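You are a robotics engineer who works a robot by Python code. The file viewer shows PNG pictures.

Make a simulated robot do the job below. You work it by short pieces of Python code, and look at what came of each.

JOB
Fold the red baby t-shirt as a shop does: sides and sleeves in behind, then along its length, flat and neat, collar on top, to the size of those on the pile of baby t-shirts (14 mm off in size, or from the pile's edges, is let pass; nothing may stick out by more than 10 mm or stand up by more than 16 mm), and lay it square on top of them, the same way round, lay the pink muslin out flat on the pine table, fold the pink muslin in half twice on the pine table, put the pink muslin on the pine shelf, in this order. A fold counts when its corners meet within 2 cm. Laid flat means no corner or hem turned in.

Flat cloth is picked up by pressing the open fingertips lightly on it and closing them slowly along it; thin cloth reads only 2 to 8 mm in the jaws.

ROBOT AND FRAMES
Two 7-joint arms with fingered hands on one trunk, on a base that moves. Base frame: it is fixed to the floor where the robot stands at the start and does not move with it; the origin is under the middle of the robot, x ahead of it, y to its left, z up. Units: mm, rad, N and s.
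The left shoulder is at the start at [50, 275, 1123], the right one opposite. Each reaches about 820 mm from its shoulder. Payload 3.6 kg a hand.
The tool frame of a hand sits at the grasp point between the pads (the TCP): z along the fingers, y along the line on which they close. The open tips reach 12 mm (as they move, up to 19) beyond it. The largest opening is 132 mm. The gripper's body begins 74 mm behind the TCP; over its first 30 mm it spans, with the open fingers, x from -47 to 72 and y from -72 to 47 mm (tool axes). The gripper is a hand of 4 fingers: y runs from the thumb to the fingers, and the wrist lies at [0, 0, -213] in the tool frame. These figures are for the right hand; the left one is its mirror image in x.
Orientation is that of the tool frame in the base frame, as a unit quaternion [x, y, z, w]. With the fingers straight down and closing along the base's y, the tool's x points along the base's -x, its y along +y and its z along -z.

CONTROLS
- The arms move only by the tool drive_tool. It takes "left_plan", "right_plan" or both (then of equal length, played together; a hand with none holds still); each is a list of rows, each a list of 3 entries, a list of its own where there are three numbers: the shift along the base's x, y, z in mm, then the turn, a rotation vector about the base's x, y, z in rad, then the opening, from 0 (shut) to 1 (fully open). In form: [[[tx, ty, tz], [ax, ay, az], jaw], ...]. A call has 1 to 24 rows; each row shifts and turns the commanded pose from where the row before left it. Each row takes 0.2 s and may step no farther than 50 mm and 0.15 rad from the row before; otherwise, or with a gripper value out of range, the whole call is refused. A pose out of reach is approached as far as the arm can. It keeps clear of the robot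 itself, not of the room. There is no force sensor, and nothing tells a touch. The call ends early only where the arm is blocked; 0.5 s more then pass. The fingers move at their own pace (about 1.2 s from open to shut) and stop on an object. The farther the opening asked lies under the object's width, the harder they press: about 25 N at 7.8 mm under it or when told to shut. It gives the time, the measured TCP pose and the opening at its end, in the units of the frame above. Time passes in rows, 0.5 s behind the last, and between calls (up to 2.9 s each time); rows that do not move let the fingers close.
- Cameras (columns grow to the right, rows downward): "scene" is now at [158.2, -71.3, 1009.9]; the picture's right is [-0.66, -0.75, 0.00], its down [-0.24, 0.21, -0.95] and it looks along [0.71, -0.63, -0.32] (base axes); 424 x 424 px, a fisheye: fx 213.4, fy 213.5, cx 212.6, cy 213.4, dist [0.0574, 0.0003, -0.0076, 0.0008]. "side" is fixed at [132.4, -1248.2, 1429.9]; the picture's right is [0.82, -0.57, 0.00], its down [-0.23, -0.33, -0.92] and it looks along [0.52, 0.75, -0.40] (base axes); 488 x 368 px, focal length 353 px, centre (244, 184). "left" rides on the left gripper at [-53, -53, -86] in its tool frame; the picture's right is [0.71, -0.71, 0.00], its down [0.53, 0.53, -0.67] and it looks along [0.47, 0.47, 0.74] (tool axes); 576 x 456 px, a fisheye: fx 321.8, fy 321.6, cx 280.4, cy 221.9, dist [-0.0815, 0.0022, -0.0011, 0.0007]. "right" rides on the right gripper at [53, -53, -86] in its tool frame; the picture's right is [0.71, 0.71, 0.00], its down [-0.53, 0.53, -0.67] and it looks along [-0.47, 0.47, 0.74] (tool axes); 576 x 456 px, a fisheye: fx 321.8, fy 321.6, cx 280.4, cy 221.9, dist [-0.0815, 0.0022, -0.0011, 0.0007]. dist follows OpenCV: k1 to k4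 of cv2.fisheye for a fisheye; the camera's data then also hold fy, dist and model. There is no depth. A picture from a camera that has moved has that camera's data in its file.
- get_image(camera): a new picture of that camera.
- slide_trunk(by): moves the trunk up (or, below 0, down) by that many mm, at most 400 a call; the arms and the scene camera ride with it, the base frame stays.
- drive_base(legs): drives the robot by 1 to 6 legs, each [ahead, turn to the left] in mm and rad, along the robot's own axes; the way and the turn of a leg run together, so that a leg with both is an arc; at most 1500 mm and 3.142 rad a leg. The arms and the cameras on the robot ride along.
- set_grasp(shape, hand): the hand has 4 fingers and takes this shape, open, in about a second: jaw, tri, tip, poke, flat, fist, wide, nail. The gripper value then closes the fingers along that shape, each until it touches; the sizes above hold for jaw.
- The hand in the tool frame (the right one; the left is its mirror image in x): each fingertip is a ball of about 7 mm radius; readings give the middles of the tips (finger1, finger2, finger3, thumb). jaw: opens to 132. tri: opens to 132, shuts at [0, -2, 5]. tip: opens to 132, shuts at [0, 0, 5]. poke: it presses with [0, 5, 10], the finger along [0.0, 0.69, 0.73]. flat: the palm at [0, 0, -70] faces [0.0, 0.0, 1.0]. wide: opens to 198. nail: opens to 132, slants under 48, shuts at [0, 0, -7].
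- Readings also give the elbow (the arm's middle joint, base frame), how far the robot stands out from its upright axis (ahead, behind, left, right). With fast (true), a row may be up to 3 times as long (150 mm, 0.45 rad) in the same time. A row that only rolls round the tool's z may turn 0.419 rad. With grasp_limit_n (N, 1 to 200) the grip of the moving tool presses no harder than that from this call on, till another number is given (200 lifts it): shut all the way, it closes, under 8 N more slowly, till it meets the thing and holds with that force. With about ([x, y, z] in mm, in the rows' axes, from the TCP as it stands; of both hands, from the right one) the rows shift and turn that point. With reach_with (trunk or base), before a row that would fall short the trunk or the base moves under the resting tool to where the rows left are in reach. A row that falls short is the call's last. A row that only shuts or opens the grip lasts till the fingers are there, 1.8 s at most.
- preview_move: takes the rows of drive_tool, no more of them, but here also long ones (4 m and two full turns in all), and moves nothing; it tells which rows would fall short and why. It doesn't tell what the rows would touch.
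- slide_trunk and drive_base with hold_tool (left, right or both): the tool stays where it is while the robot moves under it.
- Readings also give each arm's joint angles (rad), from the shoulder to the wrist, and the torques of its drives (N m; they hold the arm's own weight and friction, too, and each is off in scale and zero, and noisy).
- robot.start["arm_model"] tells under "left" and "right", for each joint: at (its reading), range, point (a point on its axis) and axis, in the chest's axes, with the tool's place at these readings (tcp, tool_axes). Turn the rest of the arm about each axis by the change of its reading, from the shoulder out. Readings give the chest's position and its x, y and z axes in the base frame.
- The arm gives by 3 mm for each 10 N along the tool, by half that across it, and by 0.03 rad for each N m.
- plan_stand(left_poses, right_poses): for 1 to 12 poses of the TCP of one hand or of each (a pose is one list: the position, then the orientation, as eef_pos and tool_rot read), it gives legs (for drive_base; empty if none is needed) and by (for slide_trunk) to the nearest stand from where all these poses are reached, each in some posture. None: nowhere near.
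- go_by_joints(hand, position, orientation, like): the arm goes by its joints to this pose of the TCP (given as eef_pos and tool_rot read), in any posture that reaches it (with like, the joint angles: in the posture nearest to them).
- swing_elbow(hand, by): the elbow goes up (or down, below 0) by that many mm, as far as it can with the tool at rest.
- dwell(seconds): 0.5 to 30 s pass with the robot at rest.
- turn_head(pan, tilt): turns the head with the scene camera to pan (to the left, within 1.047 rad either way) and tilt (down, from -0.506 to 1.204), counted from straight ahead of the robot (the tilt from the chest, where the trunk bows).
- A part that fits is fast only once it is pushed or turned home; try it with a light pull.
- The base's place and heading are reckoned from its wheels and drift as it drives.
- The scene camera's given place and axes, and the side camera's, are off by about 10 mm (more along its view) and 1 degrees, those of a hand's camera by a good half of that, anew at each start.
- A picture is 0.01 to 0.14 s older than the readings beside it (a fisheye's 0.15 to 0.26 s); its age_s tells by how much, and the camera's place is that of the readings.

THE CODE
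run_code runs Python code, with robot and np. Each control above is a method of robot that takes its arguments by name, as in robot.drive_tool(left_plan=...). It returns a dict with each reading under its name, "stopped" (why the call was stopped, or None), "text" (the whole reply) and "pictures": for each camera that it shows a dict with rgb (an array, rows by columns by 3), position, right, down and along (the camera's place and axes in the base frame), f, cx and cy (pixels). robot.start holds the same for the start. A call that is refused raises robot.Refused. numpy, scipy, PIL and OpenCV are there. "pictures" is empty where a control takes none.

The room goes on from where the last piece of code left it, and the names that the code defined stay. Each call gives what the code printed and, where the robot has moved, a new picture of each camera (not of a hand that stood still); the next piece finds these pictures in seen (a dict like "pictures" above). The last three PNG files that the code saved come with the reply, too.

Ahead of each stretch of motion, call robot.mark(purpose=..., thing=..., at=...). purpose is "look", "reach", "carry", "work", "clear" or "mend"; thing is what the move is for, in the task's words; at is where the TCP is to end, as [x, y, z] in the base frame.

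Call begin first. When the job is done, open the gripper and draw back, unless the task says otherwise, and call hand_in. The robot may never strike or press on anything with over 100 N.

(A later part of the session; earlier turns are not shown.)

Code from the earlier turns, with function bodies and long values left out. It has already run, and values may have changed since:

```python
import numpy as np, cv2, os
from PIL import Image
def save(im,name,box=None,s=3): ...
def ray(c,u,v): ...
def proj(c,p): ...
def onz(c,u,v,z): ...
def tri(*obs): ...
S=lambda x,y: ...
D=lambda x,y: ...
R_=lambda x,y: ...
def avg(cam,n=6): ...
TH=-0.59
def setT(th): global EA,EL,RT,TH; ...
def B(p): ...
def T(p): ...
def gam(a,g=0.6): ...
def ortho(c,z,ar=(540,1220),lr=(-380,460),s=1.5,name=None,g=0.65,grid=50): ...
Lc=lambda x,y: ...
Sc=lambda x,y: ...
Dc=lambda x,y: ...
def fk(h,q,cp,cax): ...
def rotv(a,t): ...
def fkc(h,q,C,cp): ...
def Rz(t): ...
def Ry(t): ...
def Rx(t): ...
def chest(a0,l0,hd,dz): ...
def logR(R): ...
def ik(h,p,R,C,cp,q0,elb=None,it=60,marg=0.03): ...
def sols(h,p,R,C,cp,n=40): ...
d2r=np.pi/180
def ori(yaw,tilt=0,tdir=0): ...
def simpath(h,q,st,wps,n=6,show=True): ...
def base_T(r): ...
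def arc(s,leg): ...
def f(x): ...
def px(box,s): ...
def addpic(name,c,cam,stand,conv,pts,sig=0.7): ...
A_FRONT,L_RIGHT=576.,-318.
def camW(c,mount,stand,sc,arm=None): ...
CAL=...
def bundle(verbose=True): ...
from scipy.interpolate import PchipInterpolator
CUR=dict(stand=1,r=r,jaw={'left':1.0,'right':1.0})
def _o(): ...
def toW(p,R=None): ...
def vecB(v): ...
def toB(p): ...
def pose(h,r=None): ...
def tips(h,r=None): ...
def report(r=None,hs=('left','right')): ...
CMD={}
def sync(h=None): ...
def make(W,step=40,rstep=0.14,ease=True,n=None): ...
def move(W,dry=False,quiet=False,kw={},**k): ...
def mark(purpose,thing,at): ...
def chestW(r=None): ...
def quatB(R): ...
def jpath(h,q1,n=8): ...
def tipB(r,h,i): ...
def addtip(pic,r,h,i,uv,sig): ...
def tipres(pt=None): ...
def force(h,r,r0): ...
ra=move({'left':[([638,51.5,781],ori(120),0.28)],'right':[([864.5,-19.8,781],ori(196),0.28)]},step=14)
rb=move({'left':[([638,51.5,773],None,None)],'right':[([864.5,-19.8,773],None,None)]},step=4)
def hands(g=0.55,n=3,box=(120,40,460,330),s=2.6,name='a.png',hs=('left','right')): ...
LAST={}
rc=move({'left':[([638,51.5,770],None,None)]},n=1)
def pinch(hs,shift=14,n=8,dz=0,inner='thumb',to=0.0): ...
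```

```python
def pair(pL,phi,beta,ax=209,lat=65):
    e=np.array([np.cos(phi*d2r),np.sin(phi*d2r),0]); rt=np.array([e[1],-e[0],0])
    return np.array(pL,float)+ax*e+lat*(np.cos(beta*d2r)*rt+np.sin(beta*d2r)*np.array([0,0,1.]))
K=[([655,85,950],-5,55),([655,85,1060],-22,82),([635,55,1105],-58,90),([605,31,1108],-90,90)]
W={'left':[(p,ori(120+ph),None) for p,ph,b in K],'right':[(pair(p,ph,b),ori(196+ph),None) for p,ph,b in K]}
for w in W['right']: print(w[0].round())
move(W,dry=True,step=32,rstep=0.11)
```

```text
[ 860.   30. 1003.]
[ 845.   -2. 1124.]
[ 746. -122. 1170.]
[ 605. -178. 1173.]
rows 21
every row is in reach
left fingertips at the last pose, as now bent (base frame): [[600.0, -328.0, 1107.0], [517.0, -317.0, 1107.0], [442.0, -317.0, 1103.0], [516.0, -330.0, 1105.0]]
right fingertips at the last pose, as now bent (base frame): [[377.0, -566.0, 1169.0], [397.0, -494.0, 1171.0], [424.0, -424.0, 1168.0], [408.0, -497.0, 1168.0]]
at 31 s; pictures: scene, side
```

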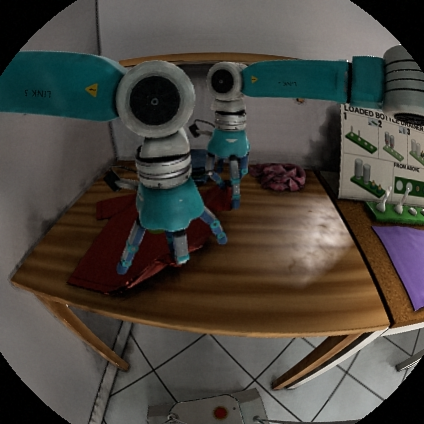

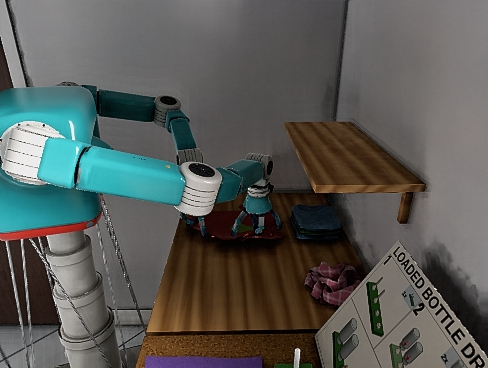

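```python
def dense(K,m=4):
    X=np.array([np.hstack(k) for k in K],float); u=np.arange(len(X)); t=np.linspace(0,len(X)-1,m*(len(X)-1)+1)[1:]
    return PchipInterpolator(u,X)(t)
X=dense([(CMD['left'][0],0,9),([642,85,950],-5,55),([640,85,1060],-22,82),([630,55,1105],-58,90),([605,31,1108],-90,90)])
W={'left':[(x[:3],ori(120+x[3]),None) for x in X],'right':[(pair(x[:3],x[3],x[4]),ori(196+x[3]),None) for x in X]}
r=move(W,step=30,rstep=0.11)
sc=avg('scene',3); sd=avg('side',2); save(gam(sc['rgb']),'a.png',None,3); save(gam(sd['rgb']),'b.png',(60,20,360,330),4)
```

```text
t 39.2 stopped None
left tcp [ 604.1   30.6 1107.1] z [ 0.  0. -1.] y [-0.5   0.86  0.  ] w 10.5 elb [ 538.  310. 1287.] q [ 1.79  0.42 -1.14  1.78 -1.32  1.67  0.4 ]
    tips [[-0.4, 4.5, 0.5], [0.7, -7.9, 4.3]] tq [11.61  4.04  5.14 -2.15 -0.05 -0.07  0.05]
right tcp [ 605.  -178.3 1172.1] z [ 0. -0. -1.] y [-0.96 -0.27 -0.  ] w 8.7 elb [ 643. -462. 1346.] q [ 1.85  1.35 -1.08  2.36 -0.91  1.66  1.51]
    tips [[0.6, 1.1, -1.2], [0.3, -8.8, 3.9]] tq [ 7.62  0.27  4.76 -3.41  0.08  0.18 -0.04]
at 40 s; pictures: scene, right, left, side, a.png, b.png
```

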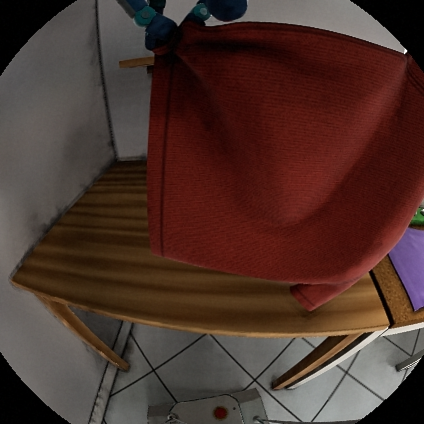

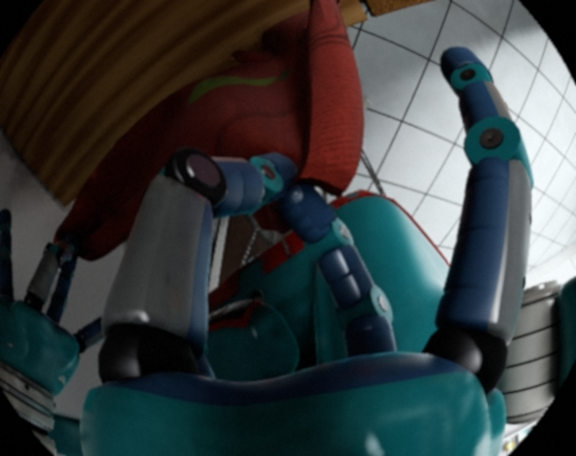

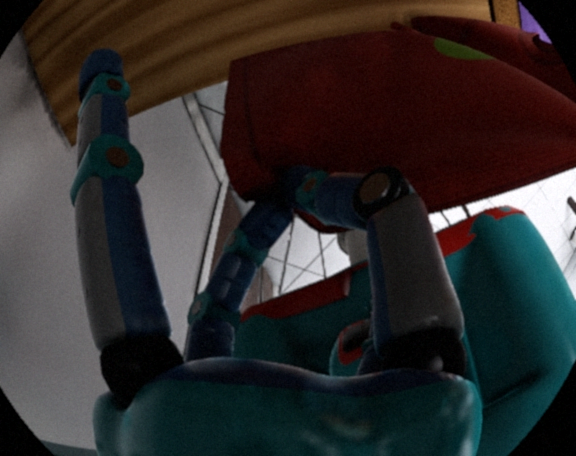

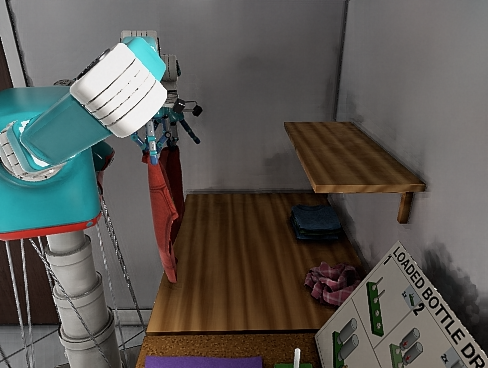

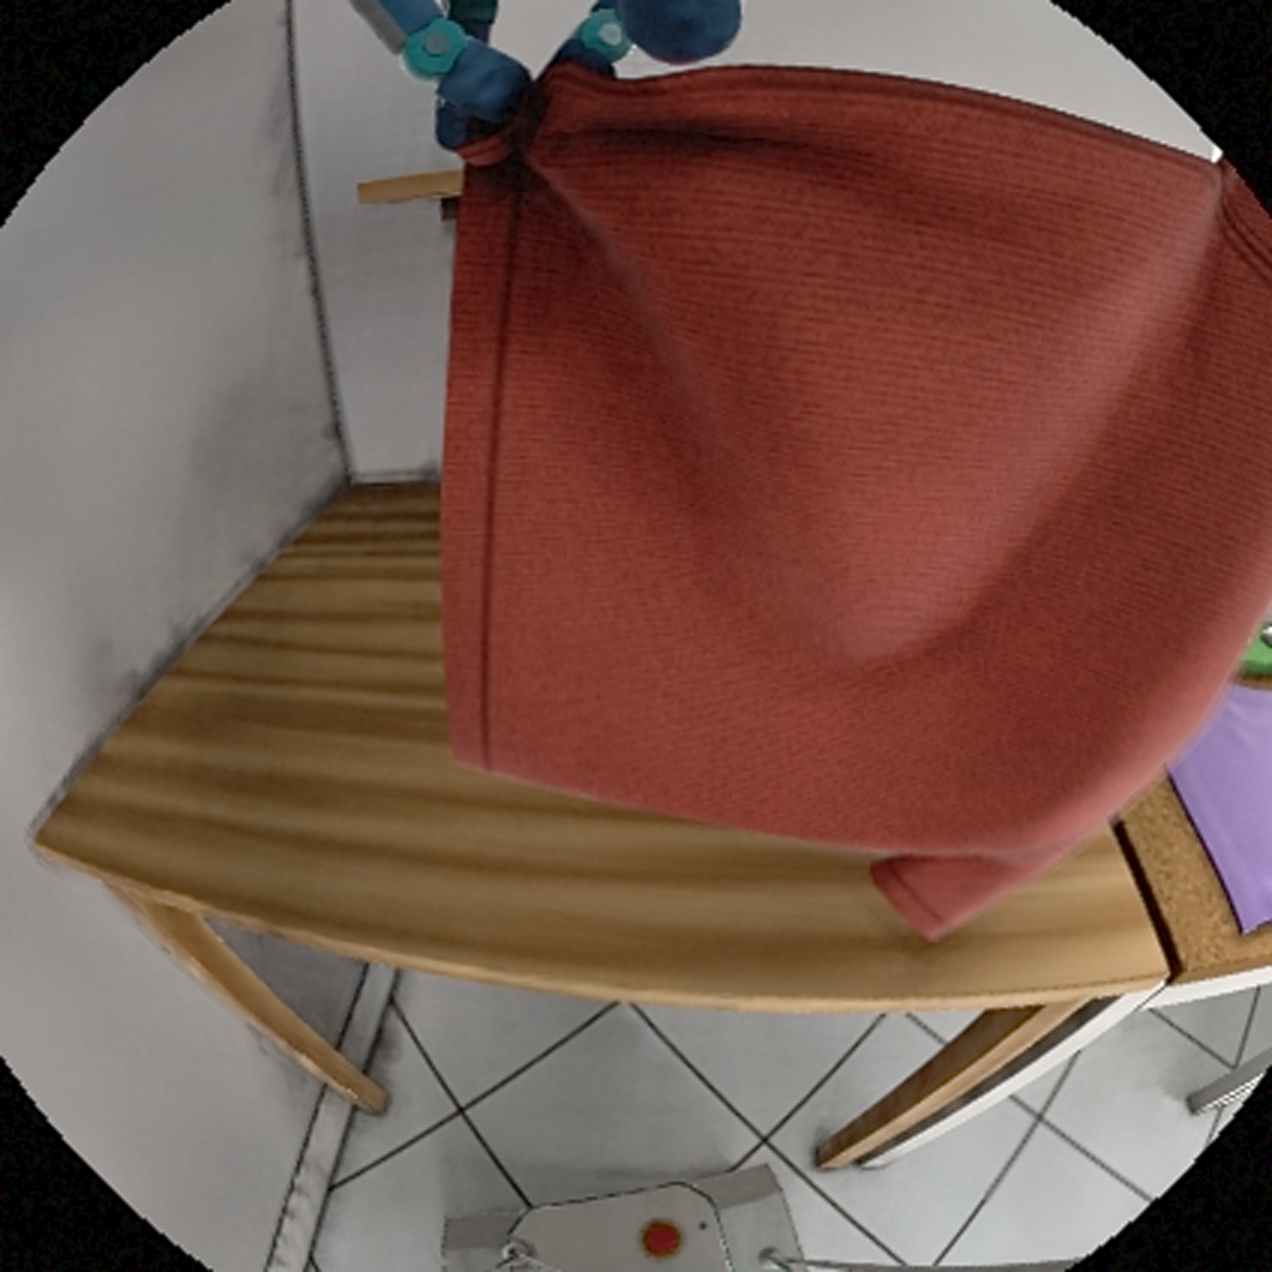

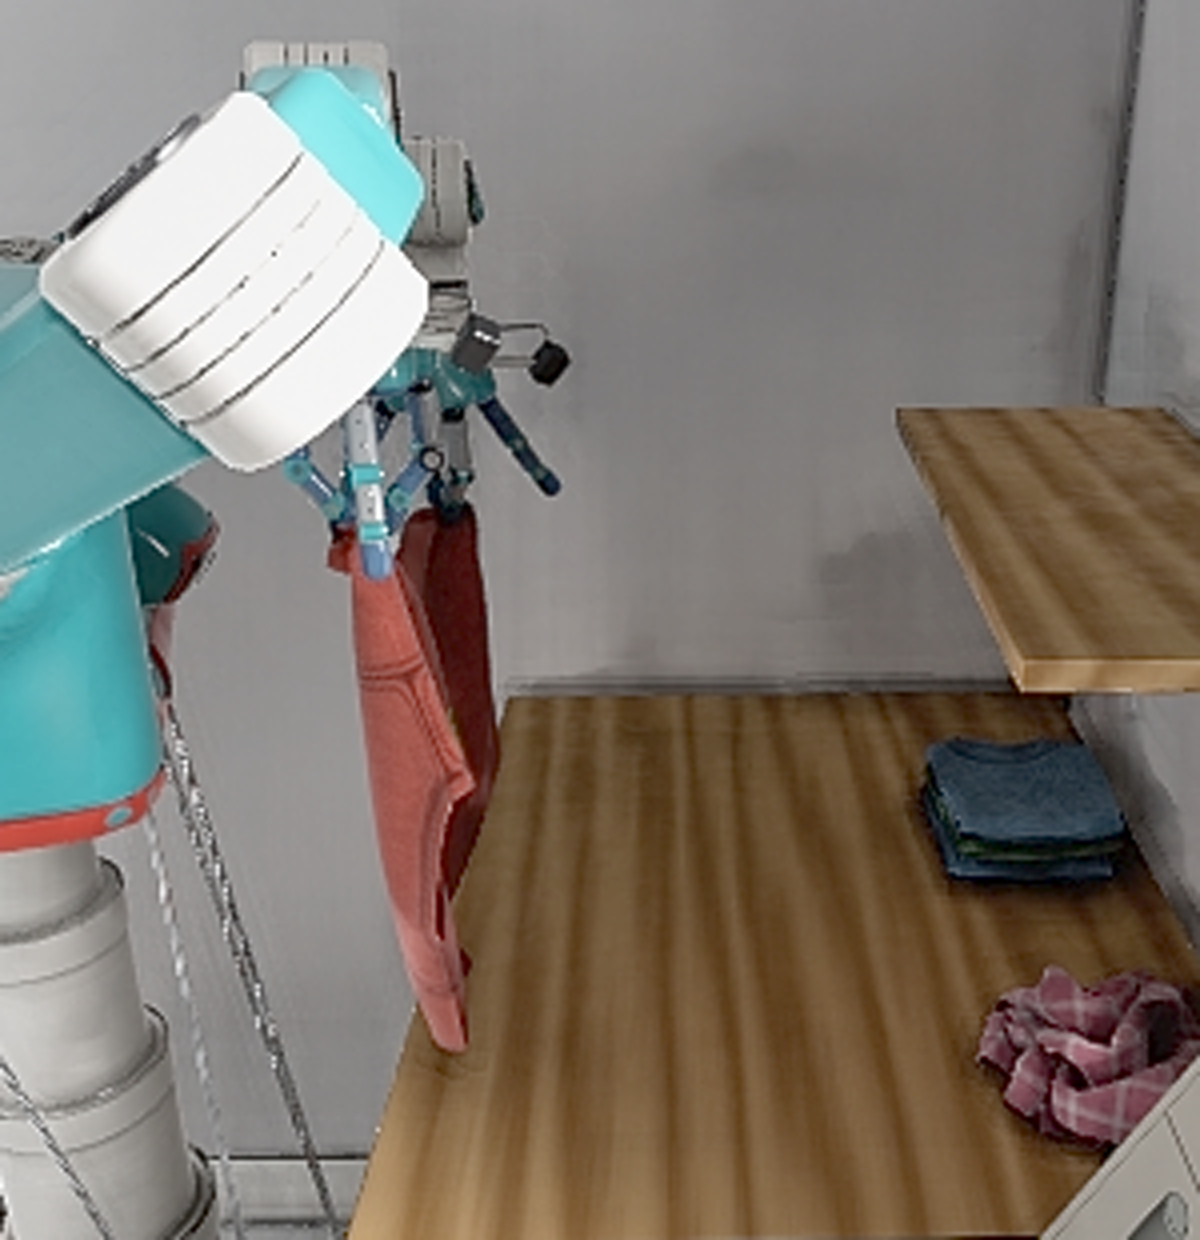

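```python
def cw(c,cam): return camW(c,CAL['mount'][cam],-1 if cam=='side' else CUR['stand'],CAL['sc'][CUR['stand']])
cs=cw(sc,'scene'); cd=cw(sd,'side'); f3=px((0,0),3); f4=px((60,20),4)
print('tip',tri((cs,*f3(932,940)),(cd,*f4(458,1052))))
print('cuff',tri((cs,*f3(872,870)),(cd,*f4(470,965))))
def onl(c,u,v,l):
    d=ray(c,u,v); p=c['position']; return p+d*(l-p[1])/d[1]
def ona(c,u,v,a):
    d=ray(c,u,v); p=c['position']; return p+d*(a-p[0])/d[0]
for xy in [(458,1052),(415,1000),(395,920),(372,800),(355,660)]: print(onl(cd,*f4(*xy),-200))
print('hem',ona(cs,*f3(455,760),610), 'neck',onl(cd,*f4(470,785),-270))
X=dense([(CMD['left'][0],-90,90),([590,31,1095],-100,90),([585,31,1060],-100,90)])
W={'left':[(x[:3],ori(120+x[3]),None) for x in X],'right':[(pair(x[:3],x[3],x[4]),ori(196+x[3]),None) for x in X]}
print(W['right'][-1][0]); move(W,dry=True)
```

```text
tip (array([ 610.61, -156.25,  767.31]), [6.4, 6.4])
cuff (array([ 621.08, -112.67,  811.81]), [0.4, 0.4])
[ 626.7  -200.    806.95]
[ 602.48 -200.    848.88]
[ 595.56 -200.    910.07]
[ 590.04 -200.    995.77]
[ 589.73 -200.   1087.55]
hem [610.    78.84 885.04] neck [ 662.94 -270.   1044.18]
[ 548.71 -174.82 1125.  ]
rows 4
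right hand would fall short: row 3, 4 (row 3: joint 4, 6 at its end (1 is at the shoulder); short by 9.0 mm and 0.0 rad; another posture of the arm reaches the last pose; with reach_with the robot looks for a place from which the rows are in reach)
left fingertips at the last pose, as now bent (base frame): [[581.0, -331.0, 1059.0], [501.0, -307.0, 1058.0], [428.0, -293.0, 1055.0], [498.0, -319.0, 1055.0]]
right fingertips at the last pose, as now bent (base frame): [[320.0, -527.0, 1121.0], [355.0, -460.0, 1125.0], [392.0, -394.0, 1120.0], [364.0, -465.0, 1121.0]]
at 41 s; pictures: scene, side
```

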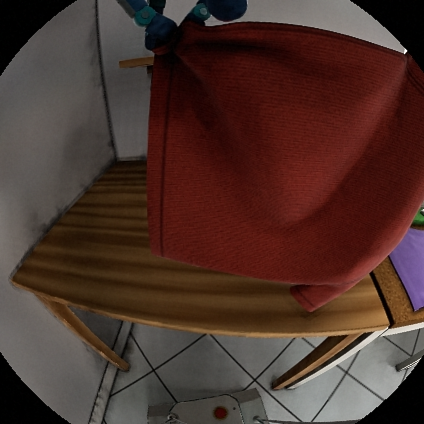

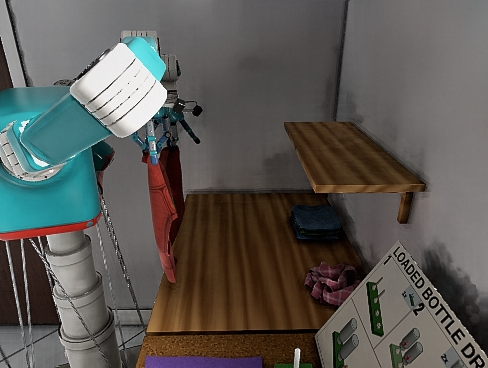

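```python
for xy in [(817,1165),(835,1168),(822,1148),(862,1166),(385,1110),(365,1112)]: print(onz(cs,*f3(*xy),0).round())
for xy in [(765,1165),(445,1218)]: print('track',onz(cs,*f3(*xy),80).round())
def baseW(r=None):
    r=r or CUR['r']; x,y,h=r['robot x, y, heading']; p=toW([x,y,0]); return np.array([p[0],p[1],h-TH+_o()[1][2]])
print(baseW())
for xy in [(985,1012),(1045,1005),(1095,1002)]: print('legtop',ona(cs,*f3(*xy),600).round(),ona(cs,*f3(*xy),640).round())
```

```text
[ 594. -274.    0.]
[ 589. -302.    0.]
[ 621. -283.    0.]
[ 590. -345.    0.]
[600. 396.   0.]
[588. 427.   0.]
track [ 583. -181.   80.]
track [454. 242.  80.]
[291.68 -45.16   0.3 ]
legtop [ 600. -238.  661.] [ 640. -297.  553.]
legtop [ 600. -285.  664.] [ 640. -356.  557.]
legtop [ 600. -334.  658.] [ 640. -417.  549.]
at 41 s; pictures: none, as the robot has not moved
```

```python
mark('work','red baby t-shirt',[556,25,960])
r=robot.drive_base(legs=[[-48,-0.15]]); CUR['r']=r; sync(); report(); print(baseW())
```

```text
t 42.3 stopped None
left tcp [ 565.7  -24.1 1107.6] z [ 0.  0. -1.] y [-0.37  0.93  0.  ] w 10.5 elb [ 543.  262. 1287.] q [ 1.79  0.42 -1.14  1.78 -1.32  1.67  0.4 ]
    tips [[-0.4, 4.5, 0.5], [0.7, -7.9, 4.3]] tq [11.25  4.23  5.12 -1.9  -0.05 -0.07  0.  ]
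right tcp [ 535.3 -230.  1171.9] z [ 0. -0. -1.] y [-0.99 -0.13  0.  ] w 8.7 elb [ 530. -516. 1346.] q [ 1.85  1.35 -1.08  2.36 -0.91  1.66  1.51]
    tips [[0.6, 1.1, -1.2], [0.3, -8.8, 3.9]] tq [ 8.1   1.34  5.1  -2.97  0.1   0.13 -0.04]
[240.59 -51.51   0.16]
at 42 s; pictures: scene, right, left, side
```

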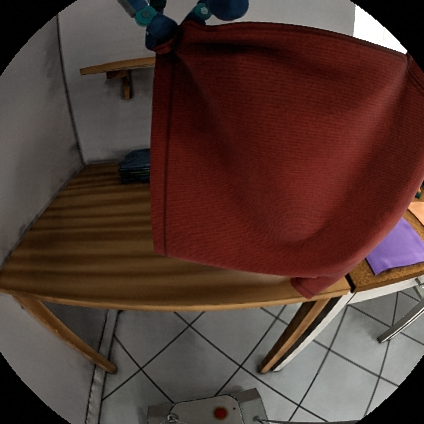

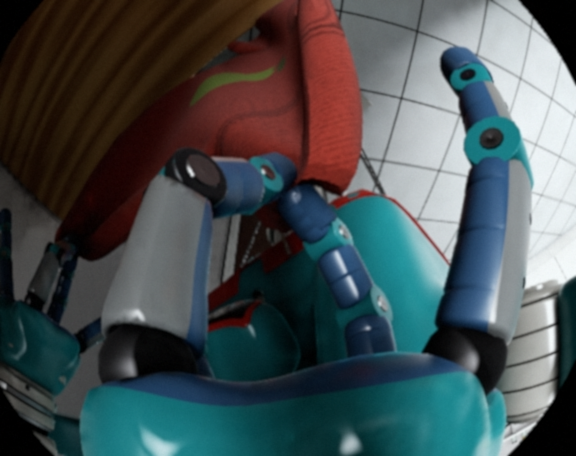

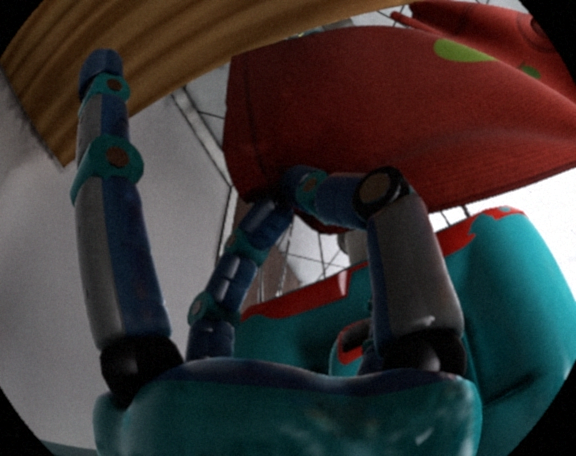

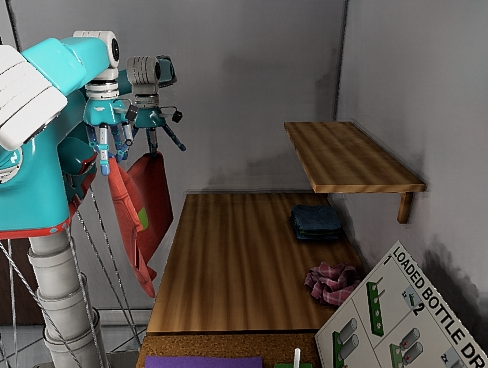

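```python
X=dense([(CMD['left'][0],-98.3,90),([556,0,1030],-94,90),([552,16,945],-90,90)])
W={'left':[(x[:3],ori(120+x[3]),None) for x in X],'right':[(pair(x[:3],x[3],x[4]),ori(196+x[3]),None) for x in X]}
r=move(W,step=32)
mark('work','red baby t-shirt',[680,35,945])
r=robot.drive_base(legs=[[125,0]]); CUR['r']=r; sync(); report(); print(baseW())
sc=avg('scene',3); sd=avg('side',2); save(gam(sc['rgb']),'a.png',None,3); save(gam(sd['rgb']),'b.png',(100,100,360,340),4)
```

```text
t 47.7 stopped None
left tcp [551.6  15.1 944.6] z [ 0.  0. -1.] y [-0.5   0.86  0.  ] w 10.5 elb [ 545.  302. 1194.] q [ 1.51  0.46 -1.4   1.98 -1.65  1.46  0.61]
    tips [[-0.4, 4.5, 0.5], [0.7, -7.9, 4.3]] tq [12.03  3.22  5.13 -0.56 -0.06 -0.05  0.04]
right tcp [ 552.1 -192.8 1010.7] z [ 0.  0. -1.] y [-0.96 -0.27  0.  ] w 8.7 elb [ 593. -476. 1263.] q [ 1.54  1.11 -1.33  2.46 -1.46  1.43  1.54]
    tips [[0.6, 1.1, -1.2], [0.3, -8.8, 3.9]] tq [10.4   3.56  5.6  -1.29  0.17  0.18 -0.06]
t 49.5 stopped None
left tcp [677.9  35.9 943.8] z [ 0.  0. -1.] y [-0.51  0.86  0.  ] w 10.2 elb [ 669.  323. 1194.] q [ 1.51  0.47 -1.4   1.98 -1.65  1.46  0.61]
    tips [[-0.4, 4.5, 0.5], [0.7, -7.9, 4.3]] tq [11.41  2.34  5.24 -0.67  0.01 -0.04 -0.01]
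right tcp [ 679.6 -172.8 1010. ] z [-0. -0. -1.] y [-0.96 -0.28  0.  ] w 8.4 elb [ 719. -457. 1263.] q [ 1.54  1.11 -1.33  2.46 -1.46  1.43  1.54]
    tips [[0.6, 1.1, -1.2], [0.3, -8.8, 3.9]] tq [10.13  2.61  5.66 -0.9   0.17  0.12 -0.07]
[363.31 -32.92   0.16]
at 50 s; pictures: scene, right, left, side, a.png, b.png
```

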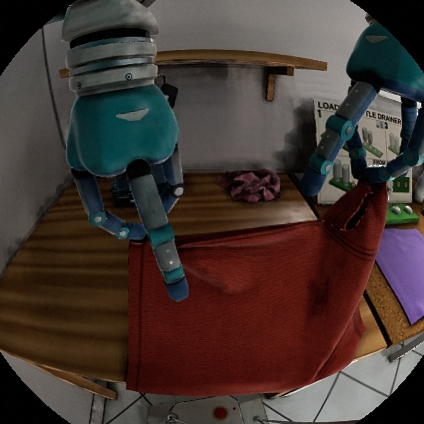

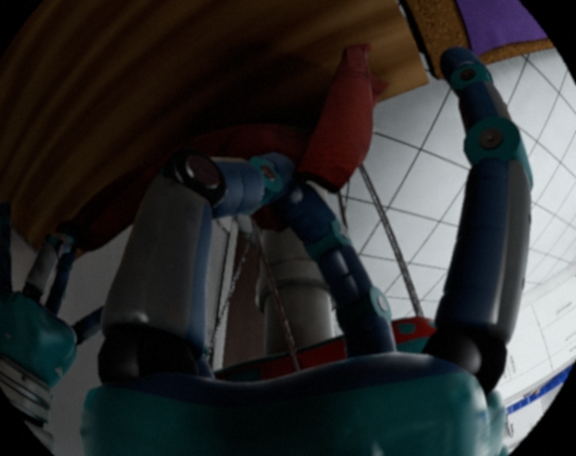

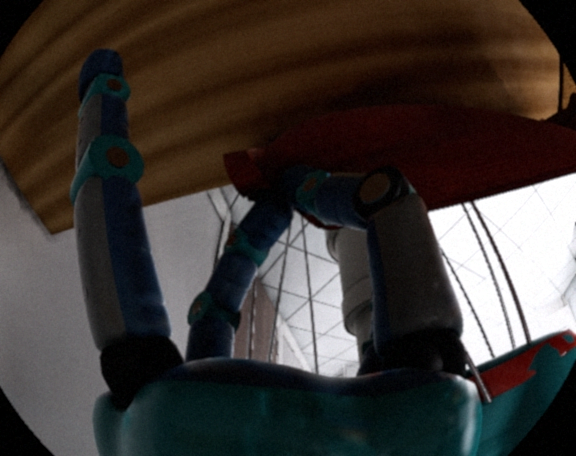

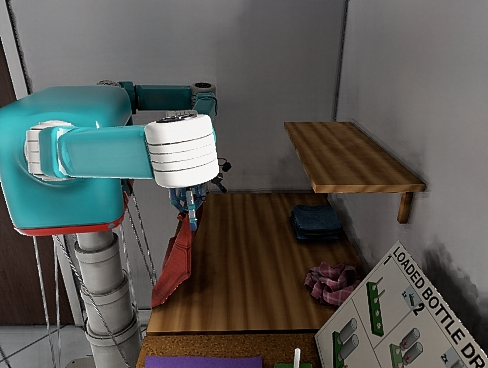

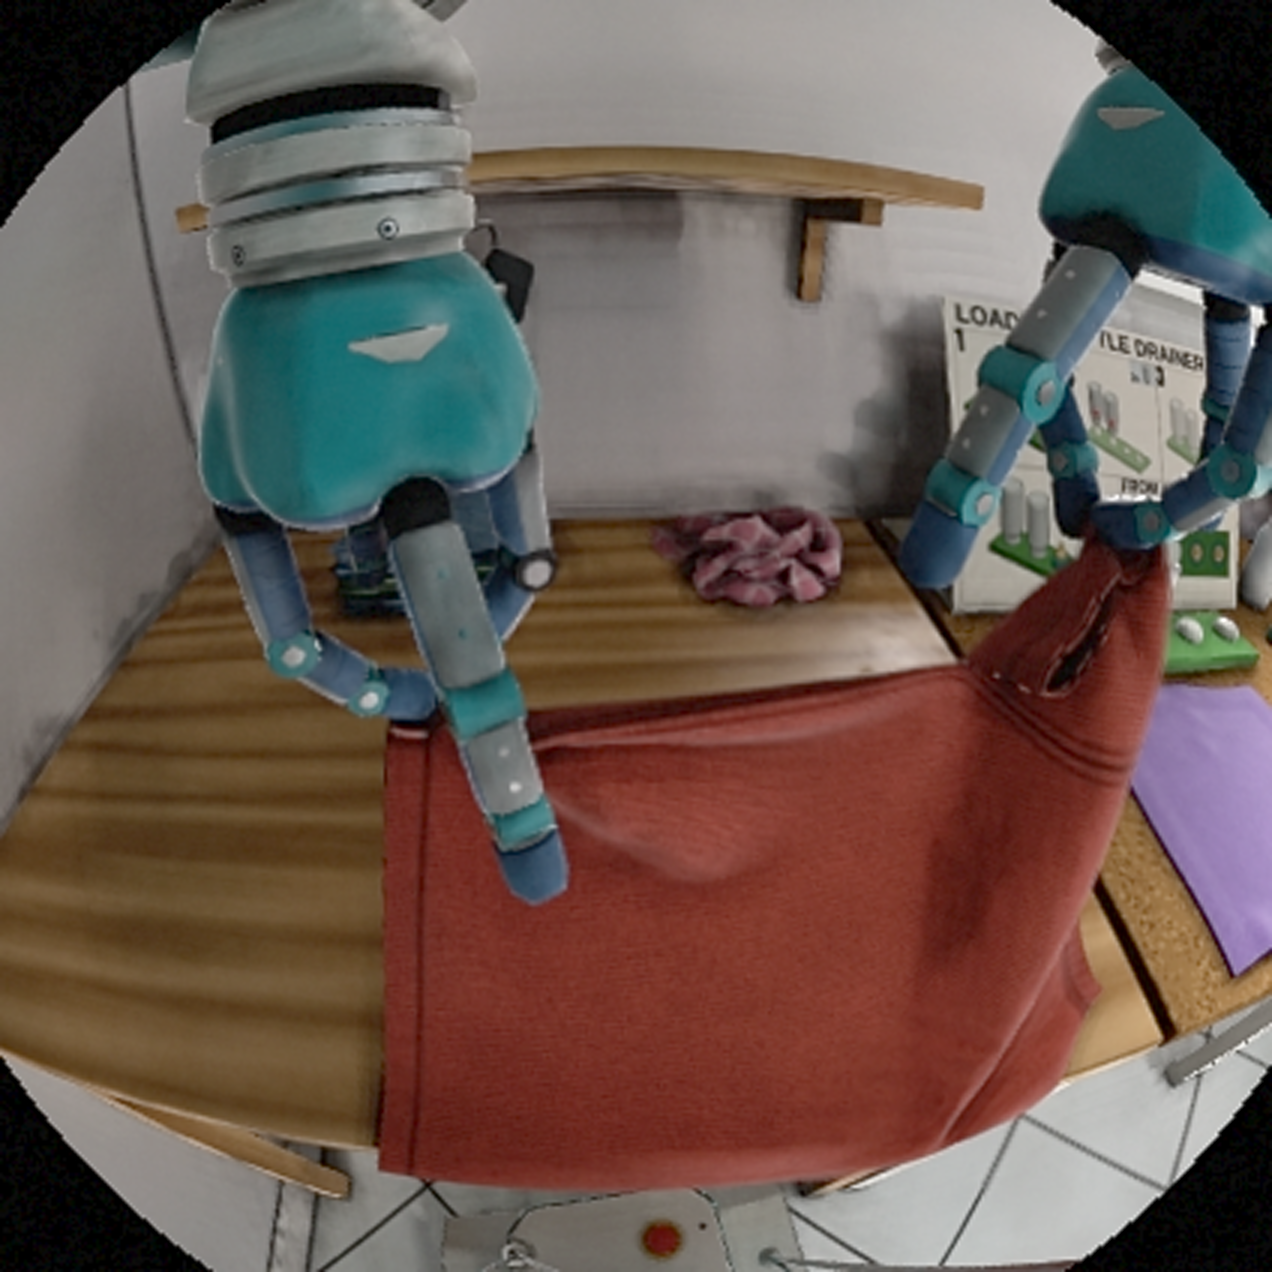

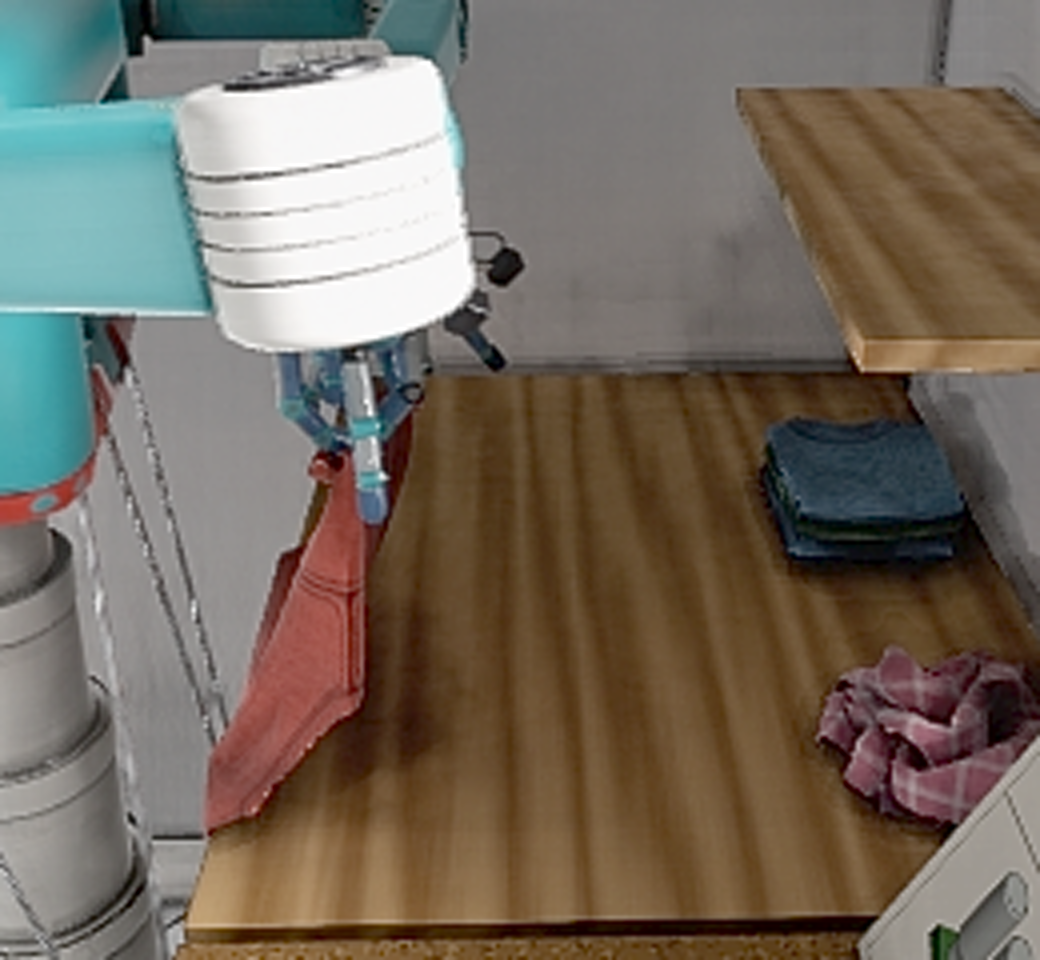

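```python
mark('work','red baby t-shirt',[812,35,807])
X=dense([(CMD['left'][0],-90,90),([730,35,895],-90,108),([775,35,843],-90,125),([812,35,807],-90,138)])
W={'left':[(x[:3],ori(120+x[3]),None) for x in X],'right':[(pair(x[:3],x[3],x[4]),ori(196+x[3]),None) for x in X]}
r=move(W,step=24)
def look(n=3,sbox=(0,100,424,424),ss=3.5,dbox=(130,170,370,345),ds=5):
    global sc,sd,cs,cd
    sc=avg('scene',n); sd=avg('side',2); cs=cw(sc,'scene'); cd=cw(sd,'side')
    save(gam(sc['rgb']),'a.png',sbox,ss); save(gam(sd['rgb']),'b.png',dbox,ds)
look()
```

```text
t 52.9 stopped None
left tcp [810.   35.6 806.6] z [ 0.  0. -1.] y [-0.5   0.87  0.  ] w 10.2 elb [ 664.  268. 1115.] q [ 1.33  0.23 -1.52  1.22 -1.75  1.26  0.07]
    tips [[-0.4, 4.5, 0.5], [0.7, -7.9, 4.3]] tq [13.23  2.72  4.47  0.13 -0.14 -0.14  0.07]
right tcp [ 858.  -174.4  850.8] z [ 0.  0. -1.] y [-0.96 -0.28 -0.  ] w 8.4 elb [ 740. -422. 1165.] q [ 1.27  0.88 -1.5   1.68 -1.71  1.23  0.96]
    tips [[0.6, 1.1, -1.2], [0.3, -8.8, 3.9]] tq [13.61  5.12  6.57  0.28 -0.06  0.12  0.03]
at 53 s; pictures: scene, right, left, side, a.png, b.png
```

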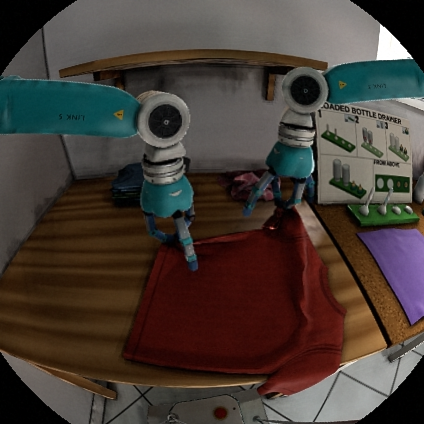

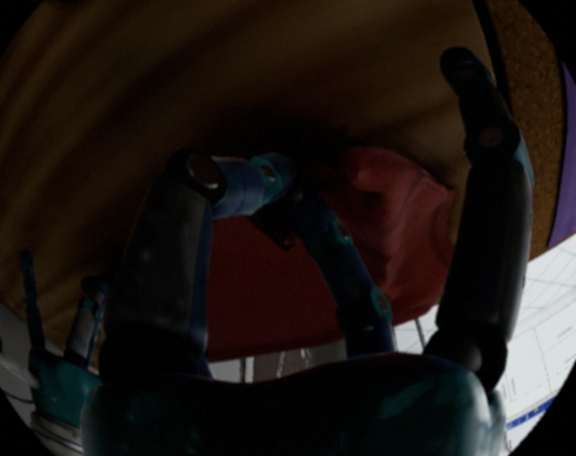

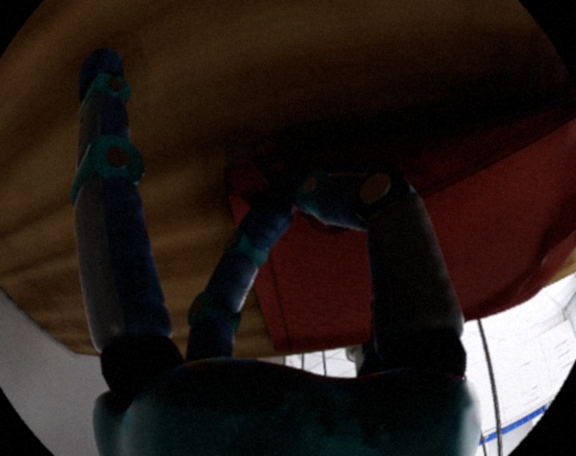

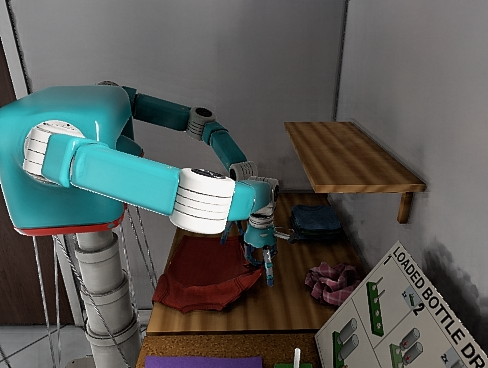

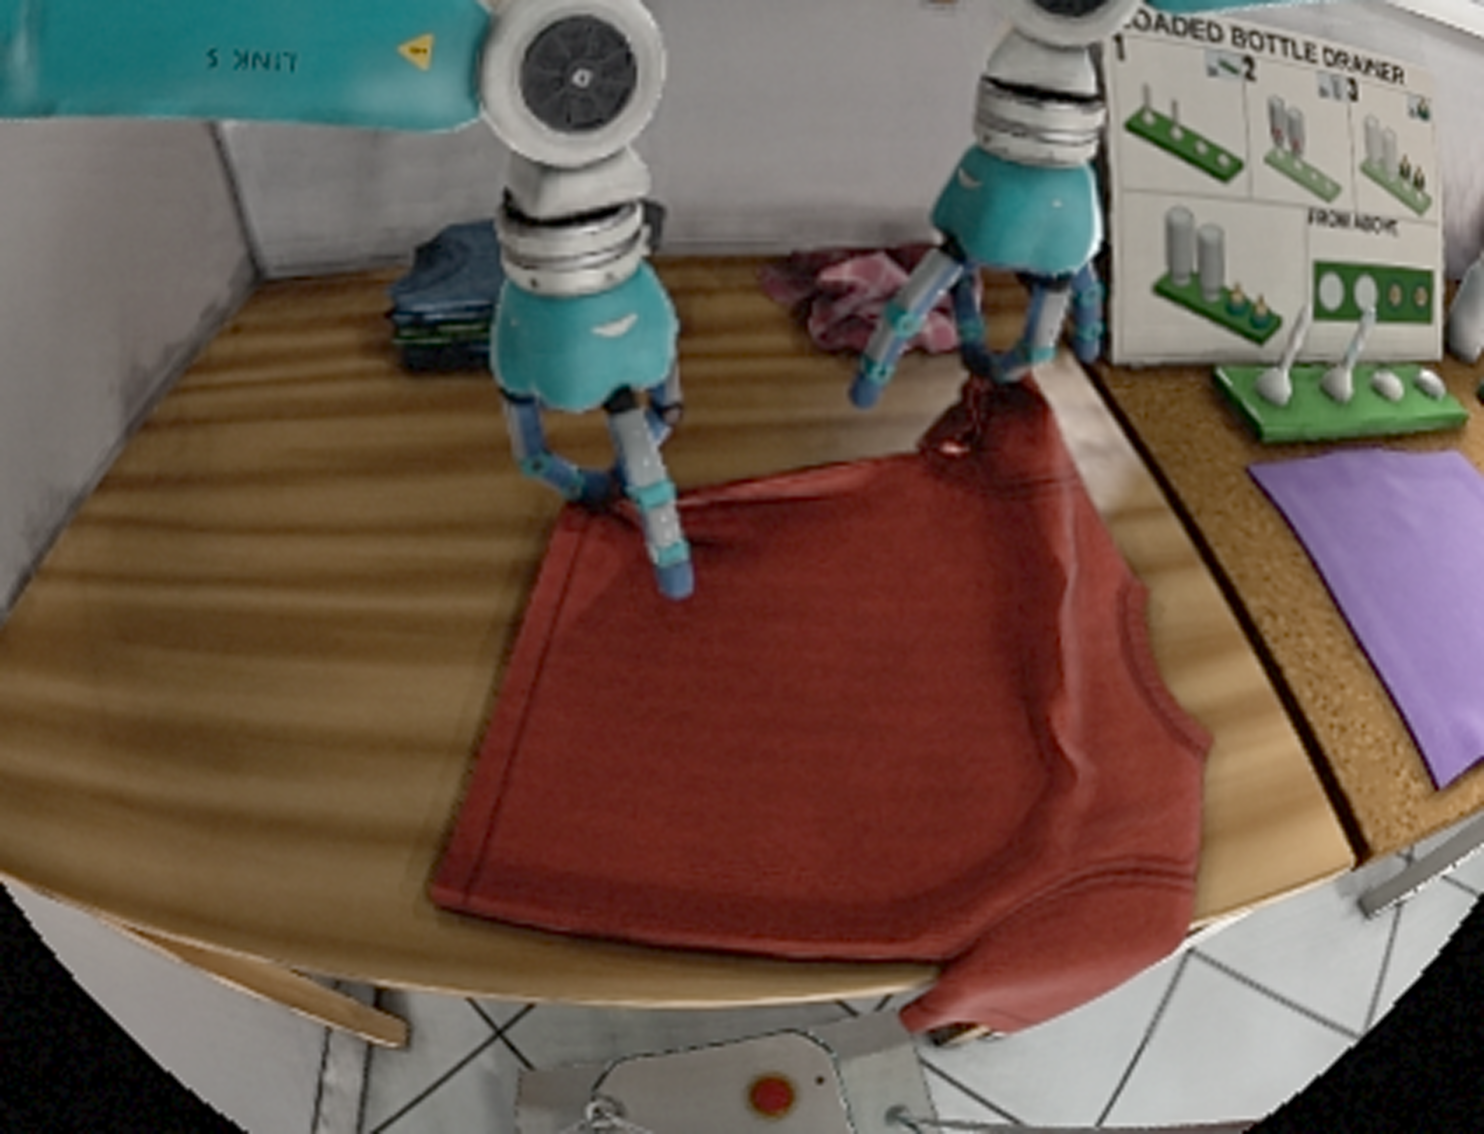

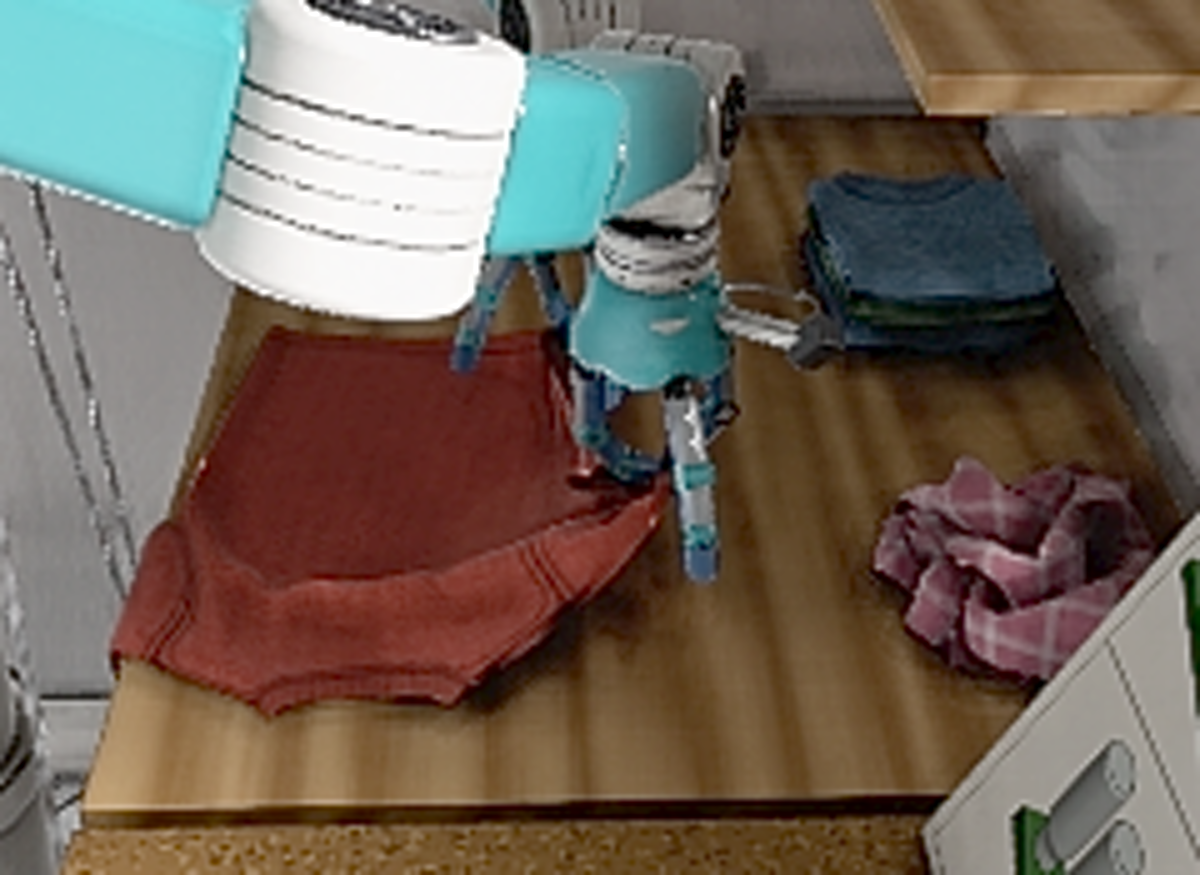

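```python
def edgepts(c,P0,P1,n=30,half=4,sgn=0):
    "sub-pixel edge points near the projected segment"
    from scipy.ndimage import map_coordinates,gaussian_filter
    g=[gaussian_filter(gam(c['rgb'])[...,k].astype(float),0.6) for k in range(3)]; out=[]
    for t in np.linspace(0,1,n):
        p=P0+(P1-P0)*t; uv=proj(c,p); d=proj(c,p+(P1-P0)*0.002)-uv; d/=np.linalg.norm(d); nn=np.array([-d[1],d[0]])
        s=np.arange(-half,half+.01,.25); xy=uv+s[:,None]*nn
        if xy.min()<2 or xy[:,0].max()>c['rgb'].shape[1]-3 or xy[:,1].max()>c['rgb'].shape[0]-3: continue
        pr=np.array([map_coordinates(k,[xy[:,1],xy[:,0]],order=1) for k in g]); gr=np.linalg.norm(np.gradient(pr,axis=1),axis=0)
        i=gr.argmax(); out.append((*xy[i],gr[i]))
    return np.array(out)
ZT=CAL['tab'][0]
def overlay(c,name,lines=None,box=None,s=3,pts=()):
    im=cv2.resize(gam(c['rgb']),None,fx=s,fy=s,interpolation=cv2.INTER_CUBIC); zt,ab,ll=CAL['tab']; f,g=CAL['pts']['shFL'],CAL['pts']['shFR']
    L=[([A_FRONT,ll,zt],[A_FRONT,L_RIGHT,zt]),([A_FRONT,L_RIGHT,zt],[ab,L_RIGHT,zt]),([ab,L_RIGHT,zt],[ab,ll,zt]),([ab,ll,zt],[A_FRONT,ll,zt]),(f,g)] if lines is None else lines
    for a,b in L:
        for uv in proj(c,np.linspace(a,b,40)): cv2.circle(im,tuple(((uv+.5)*s-.5).round().astype(int).tolist()),1,(0,255,0),-1)
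    for p in pts: cv2.circle(im,tuple(((proj(c,p)+.5)*s-.5).round().astype(int).tolist()),4,(255,255,0),1)
    if box: im=im[int(box[1]*s):int(box[3]*s),int(box[0]*s):int(box[2]*s)]
    Image.fromarray(im).save(name)
def orthoW(c,z,ar=(500,1020),lr=(-350,200),s=2,name=None,g=0.6,grid=50,pts=()):
    A=np.arange(ar[1],ar[0],-1/s); L=np.arange(lr[1],lr[0],-1/s)
    LL,AA=np.meshgrid(L,A); uv=proj(c,np.stack([AA,LL,np.full_like(AA,z)],-1)).astype(np.float32)
    im=cv2.remap(gam(c['rgb'],g),uv[...,0],uv[...,1],cv2.INTER_CUBIC)
    if grid:
        ov=im.copy()
        for a in range(int(np.ceil(ar[0]/grid))*grid,int(ar[1]),grid):
            y=int(round((ar[1]-a)*s)); cv2.line(ov,(0,y),(im.shape[1],y),(255,255,255),1)
            for m in (im,ov): cv2.putText(m,str(a),(2,y-2),0,0.45,(255,255,0),1)
        for l in range(int(np.ceil(lr[0]/grid))*grid,int(lr[1]),grid):
            x=int(round((lr[1]-l)*s)); cv2.line(ov,(x,0),(x,im.shape[0]),(255,255,255),1)
            for m in (im,ov): cv2.putText(m,str(l),(x+2,12),0,0.45,(255,255,0),1)
        im=cv2.addWeighted(im,0.75,ov,0.25,0)
    for p in pts: cv2.circle(im,(int(round((lr[1]-p[1])*s)),int(round((ar[1]-p[0])*s))),5,(0,255,255),1)
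    if name: Image.fromarray(im).save(name)
    return im
overlay(cs,'a.png',s=3)
orthoW(cs,ZT+4,name='b.png'); orthoW(cd,ZT+4,name='c.png')
```

```text
at 53 s; pictures: a.png, b.png, c.png
```

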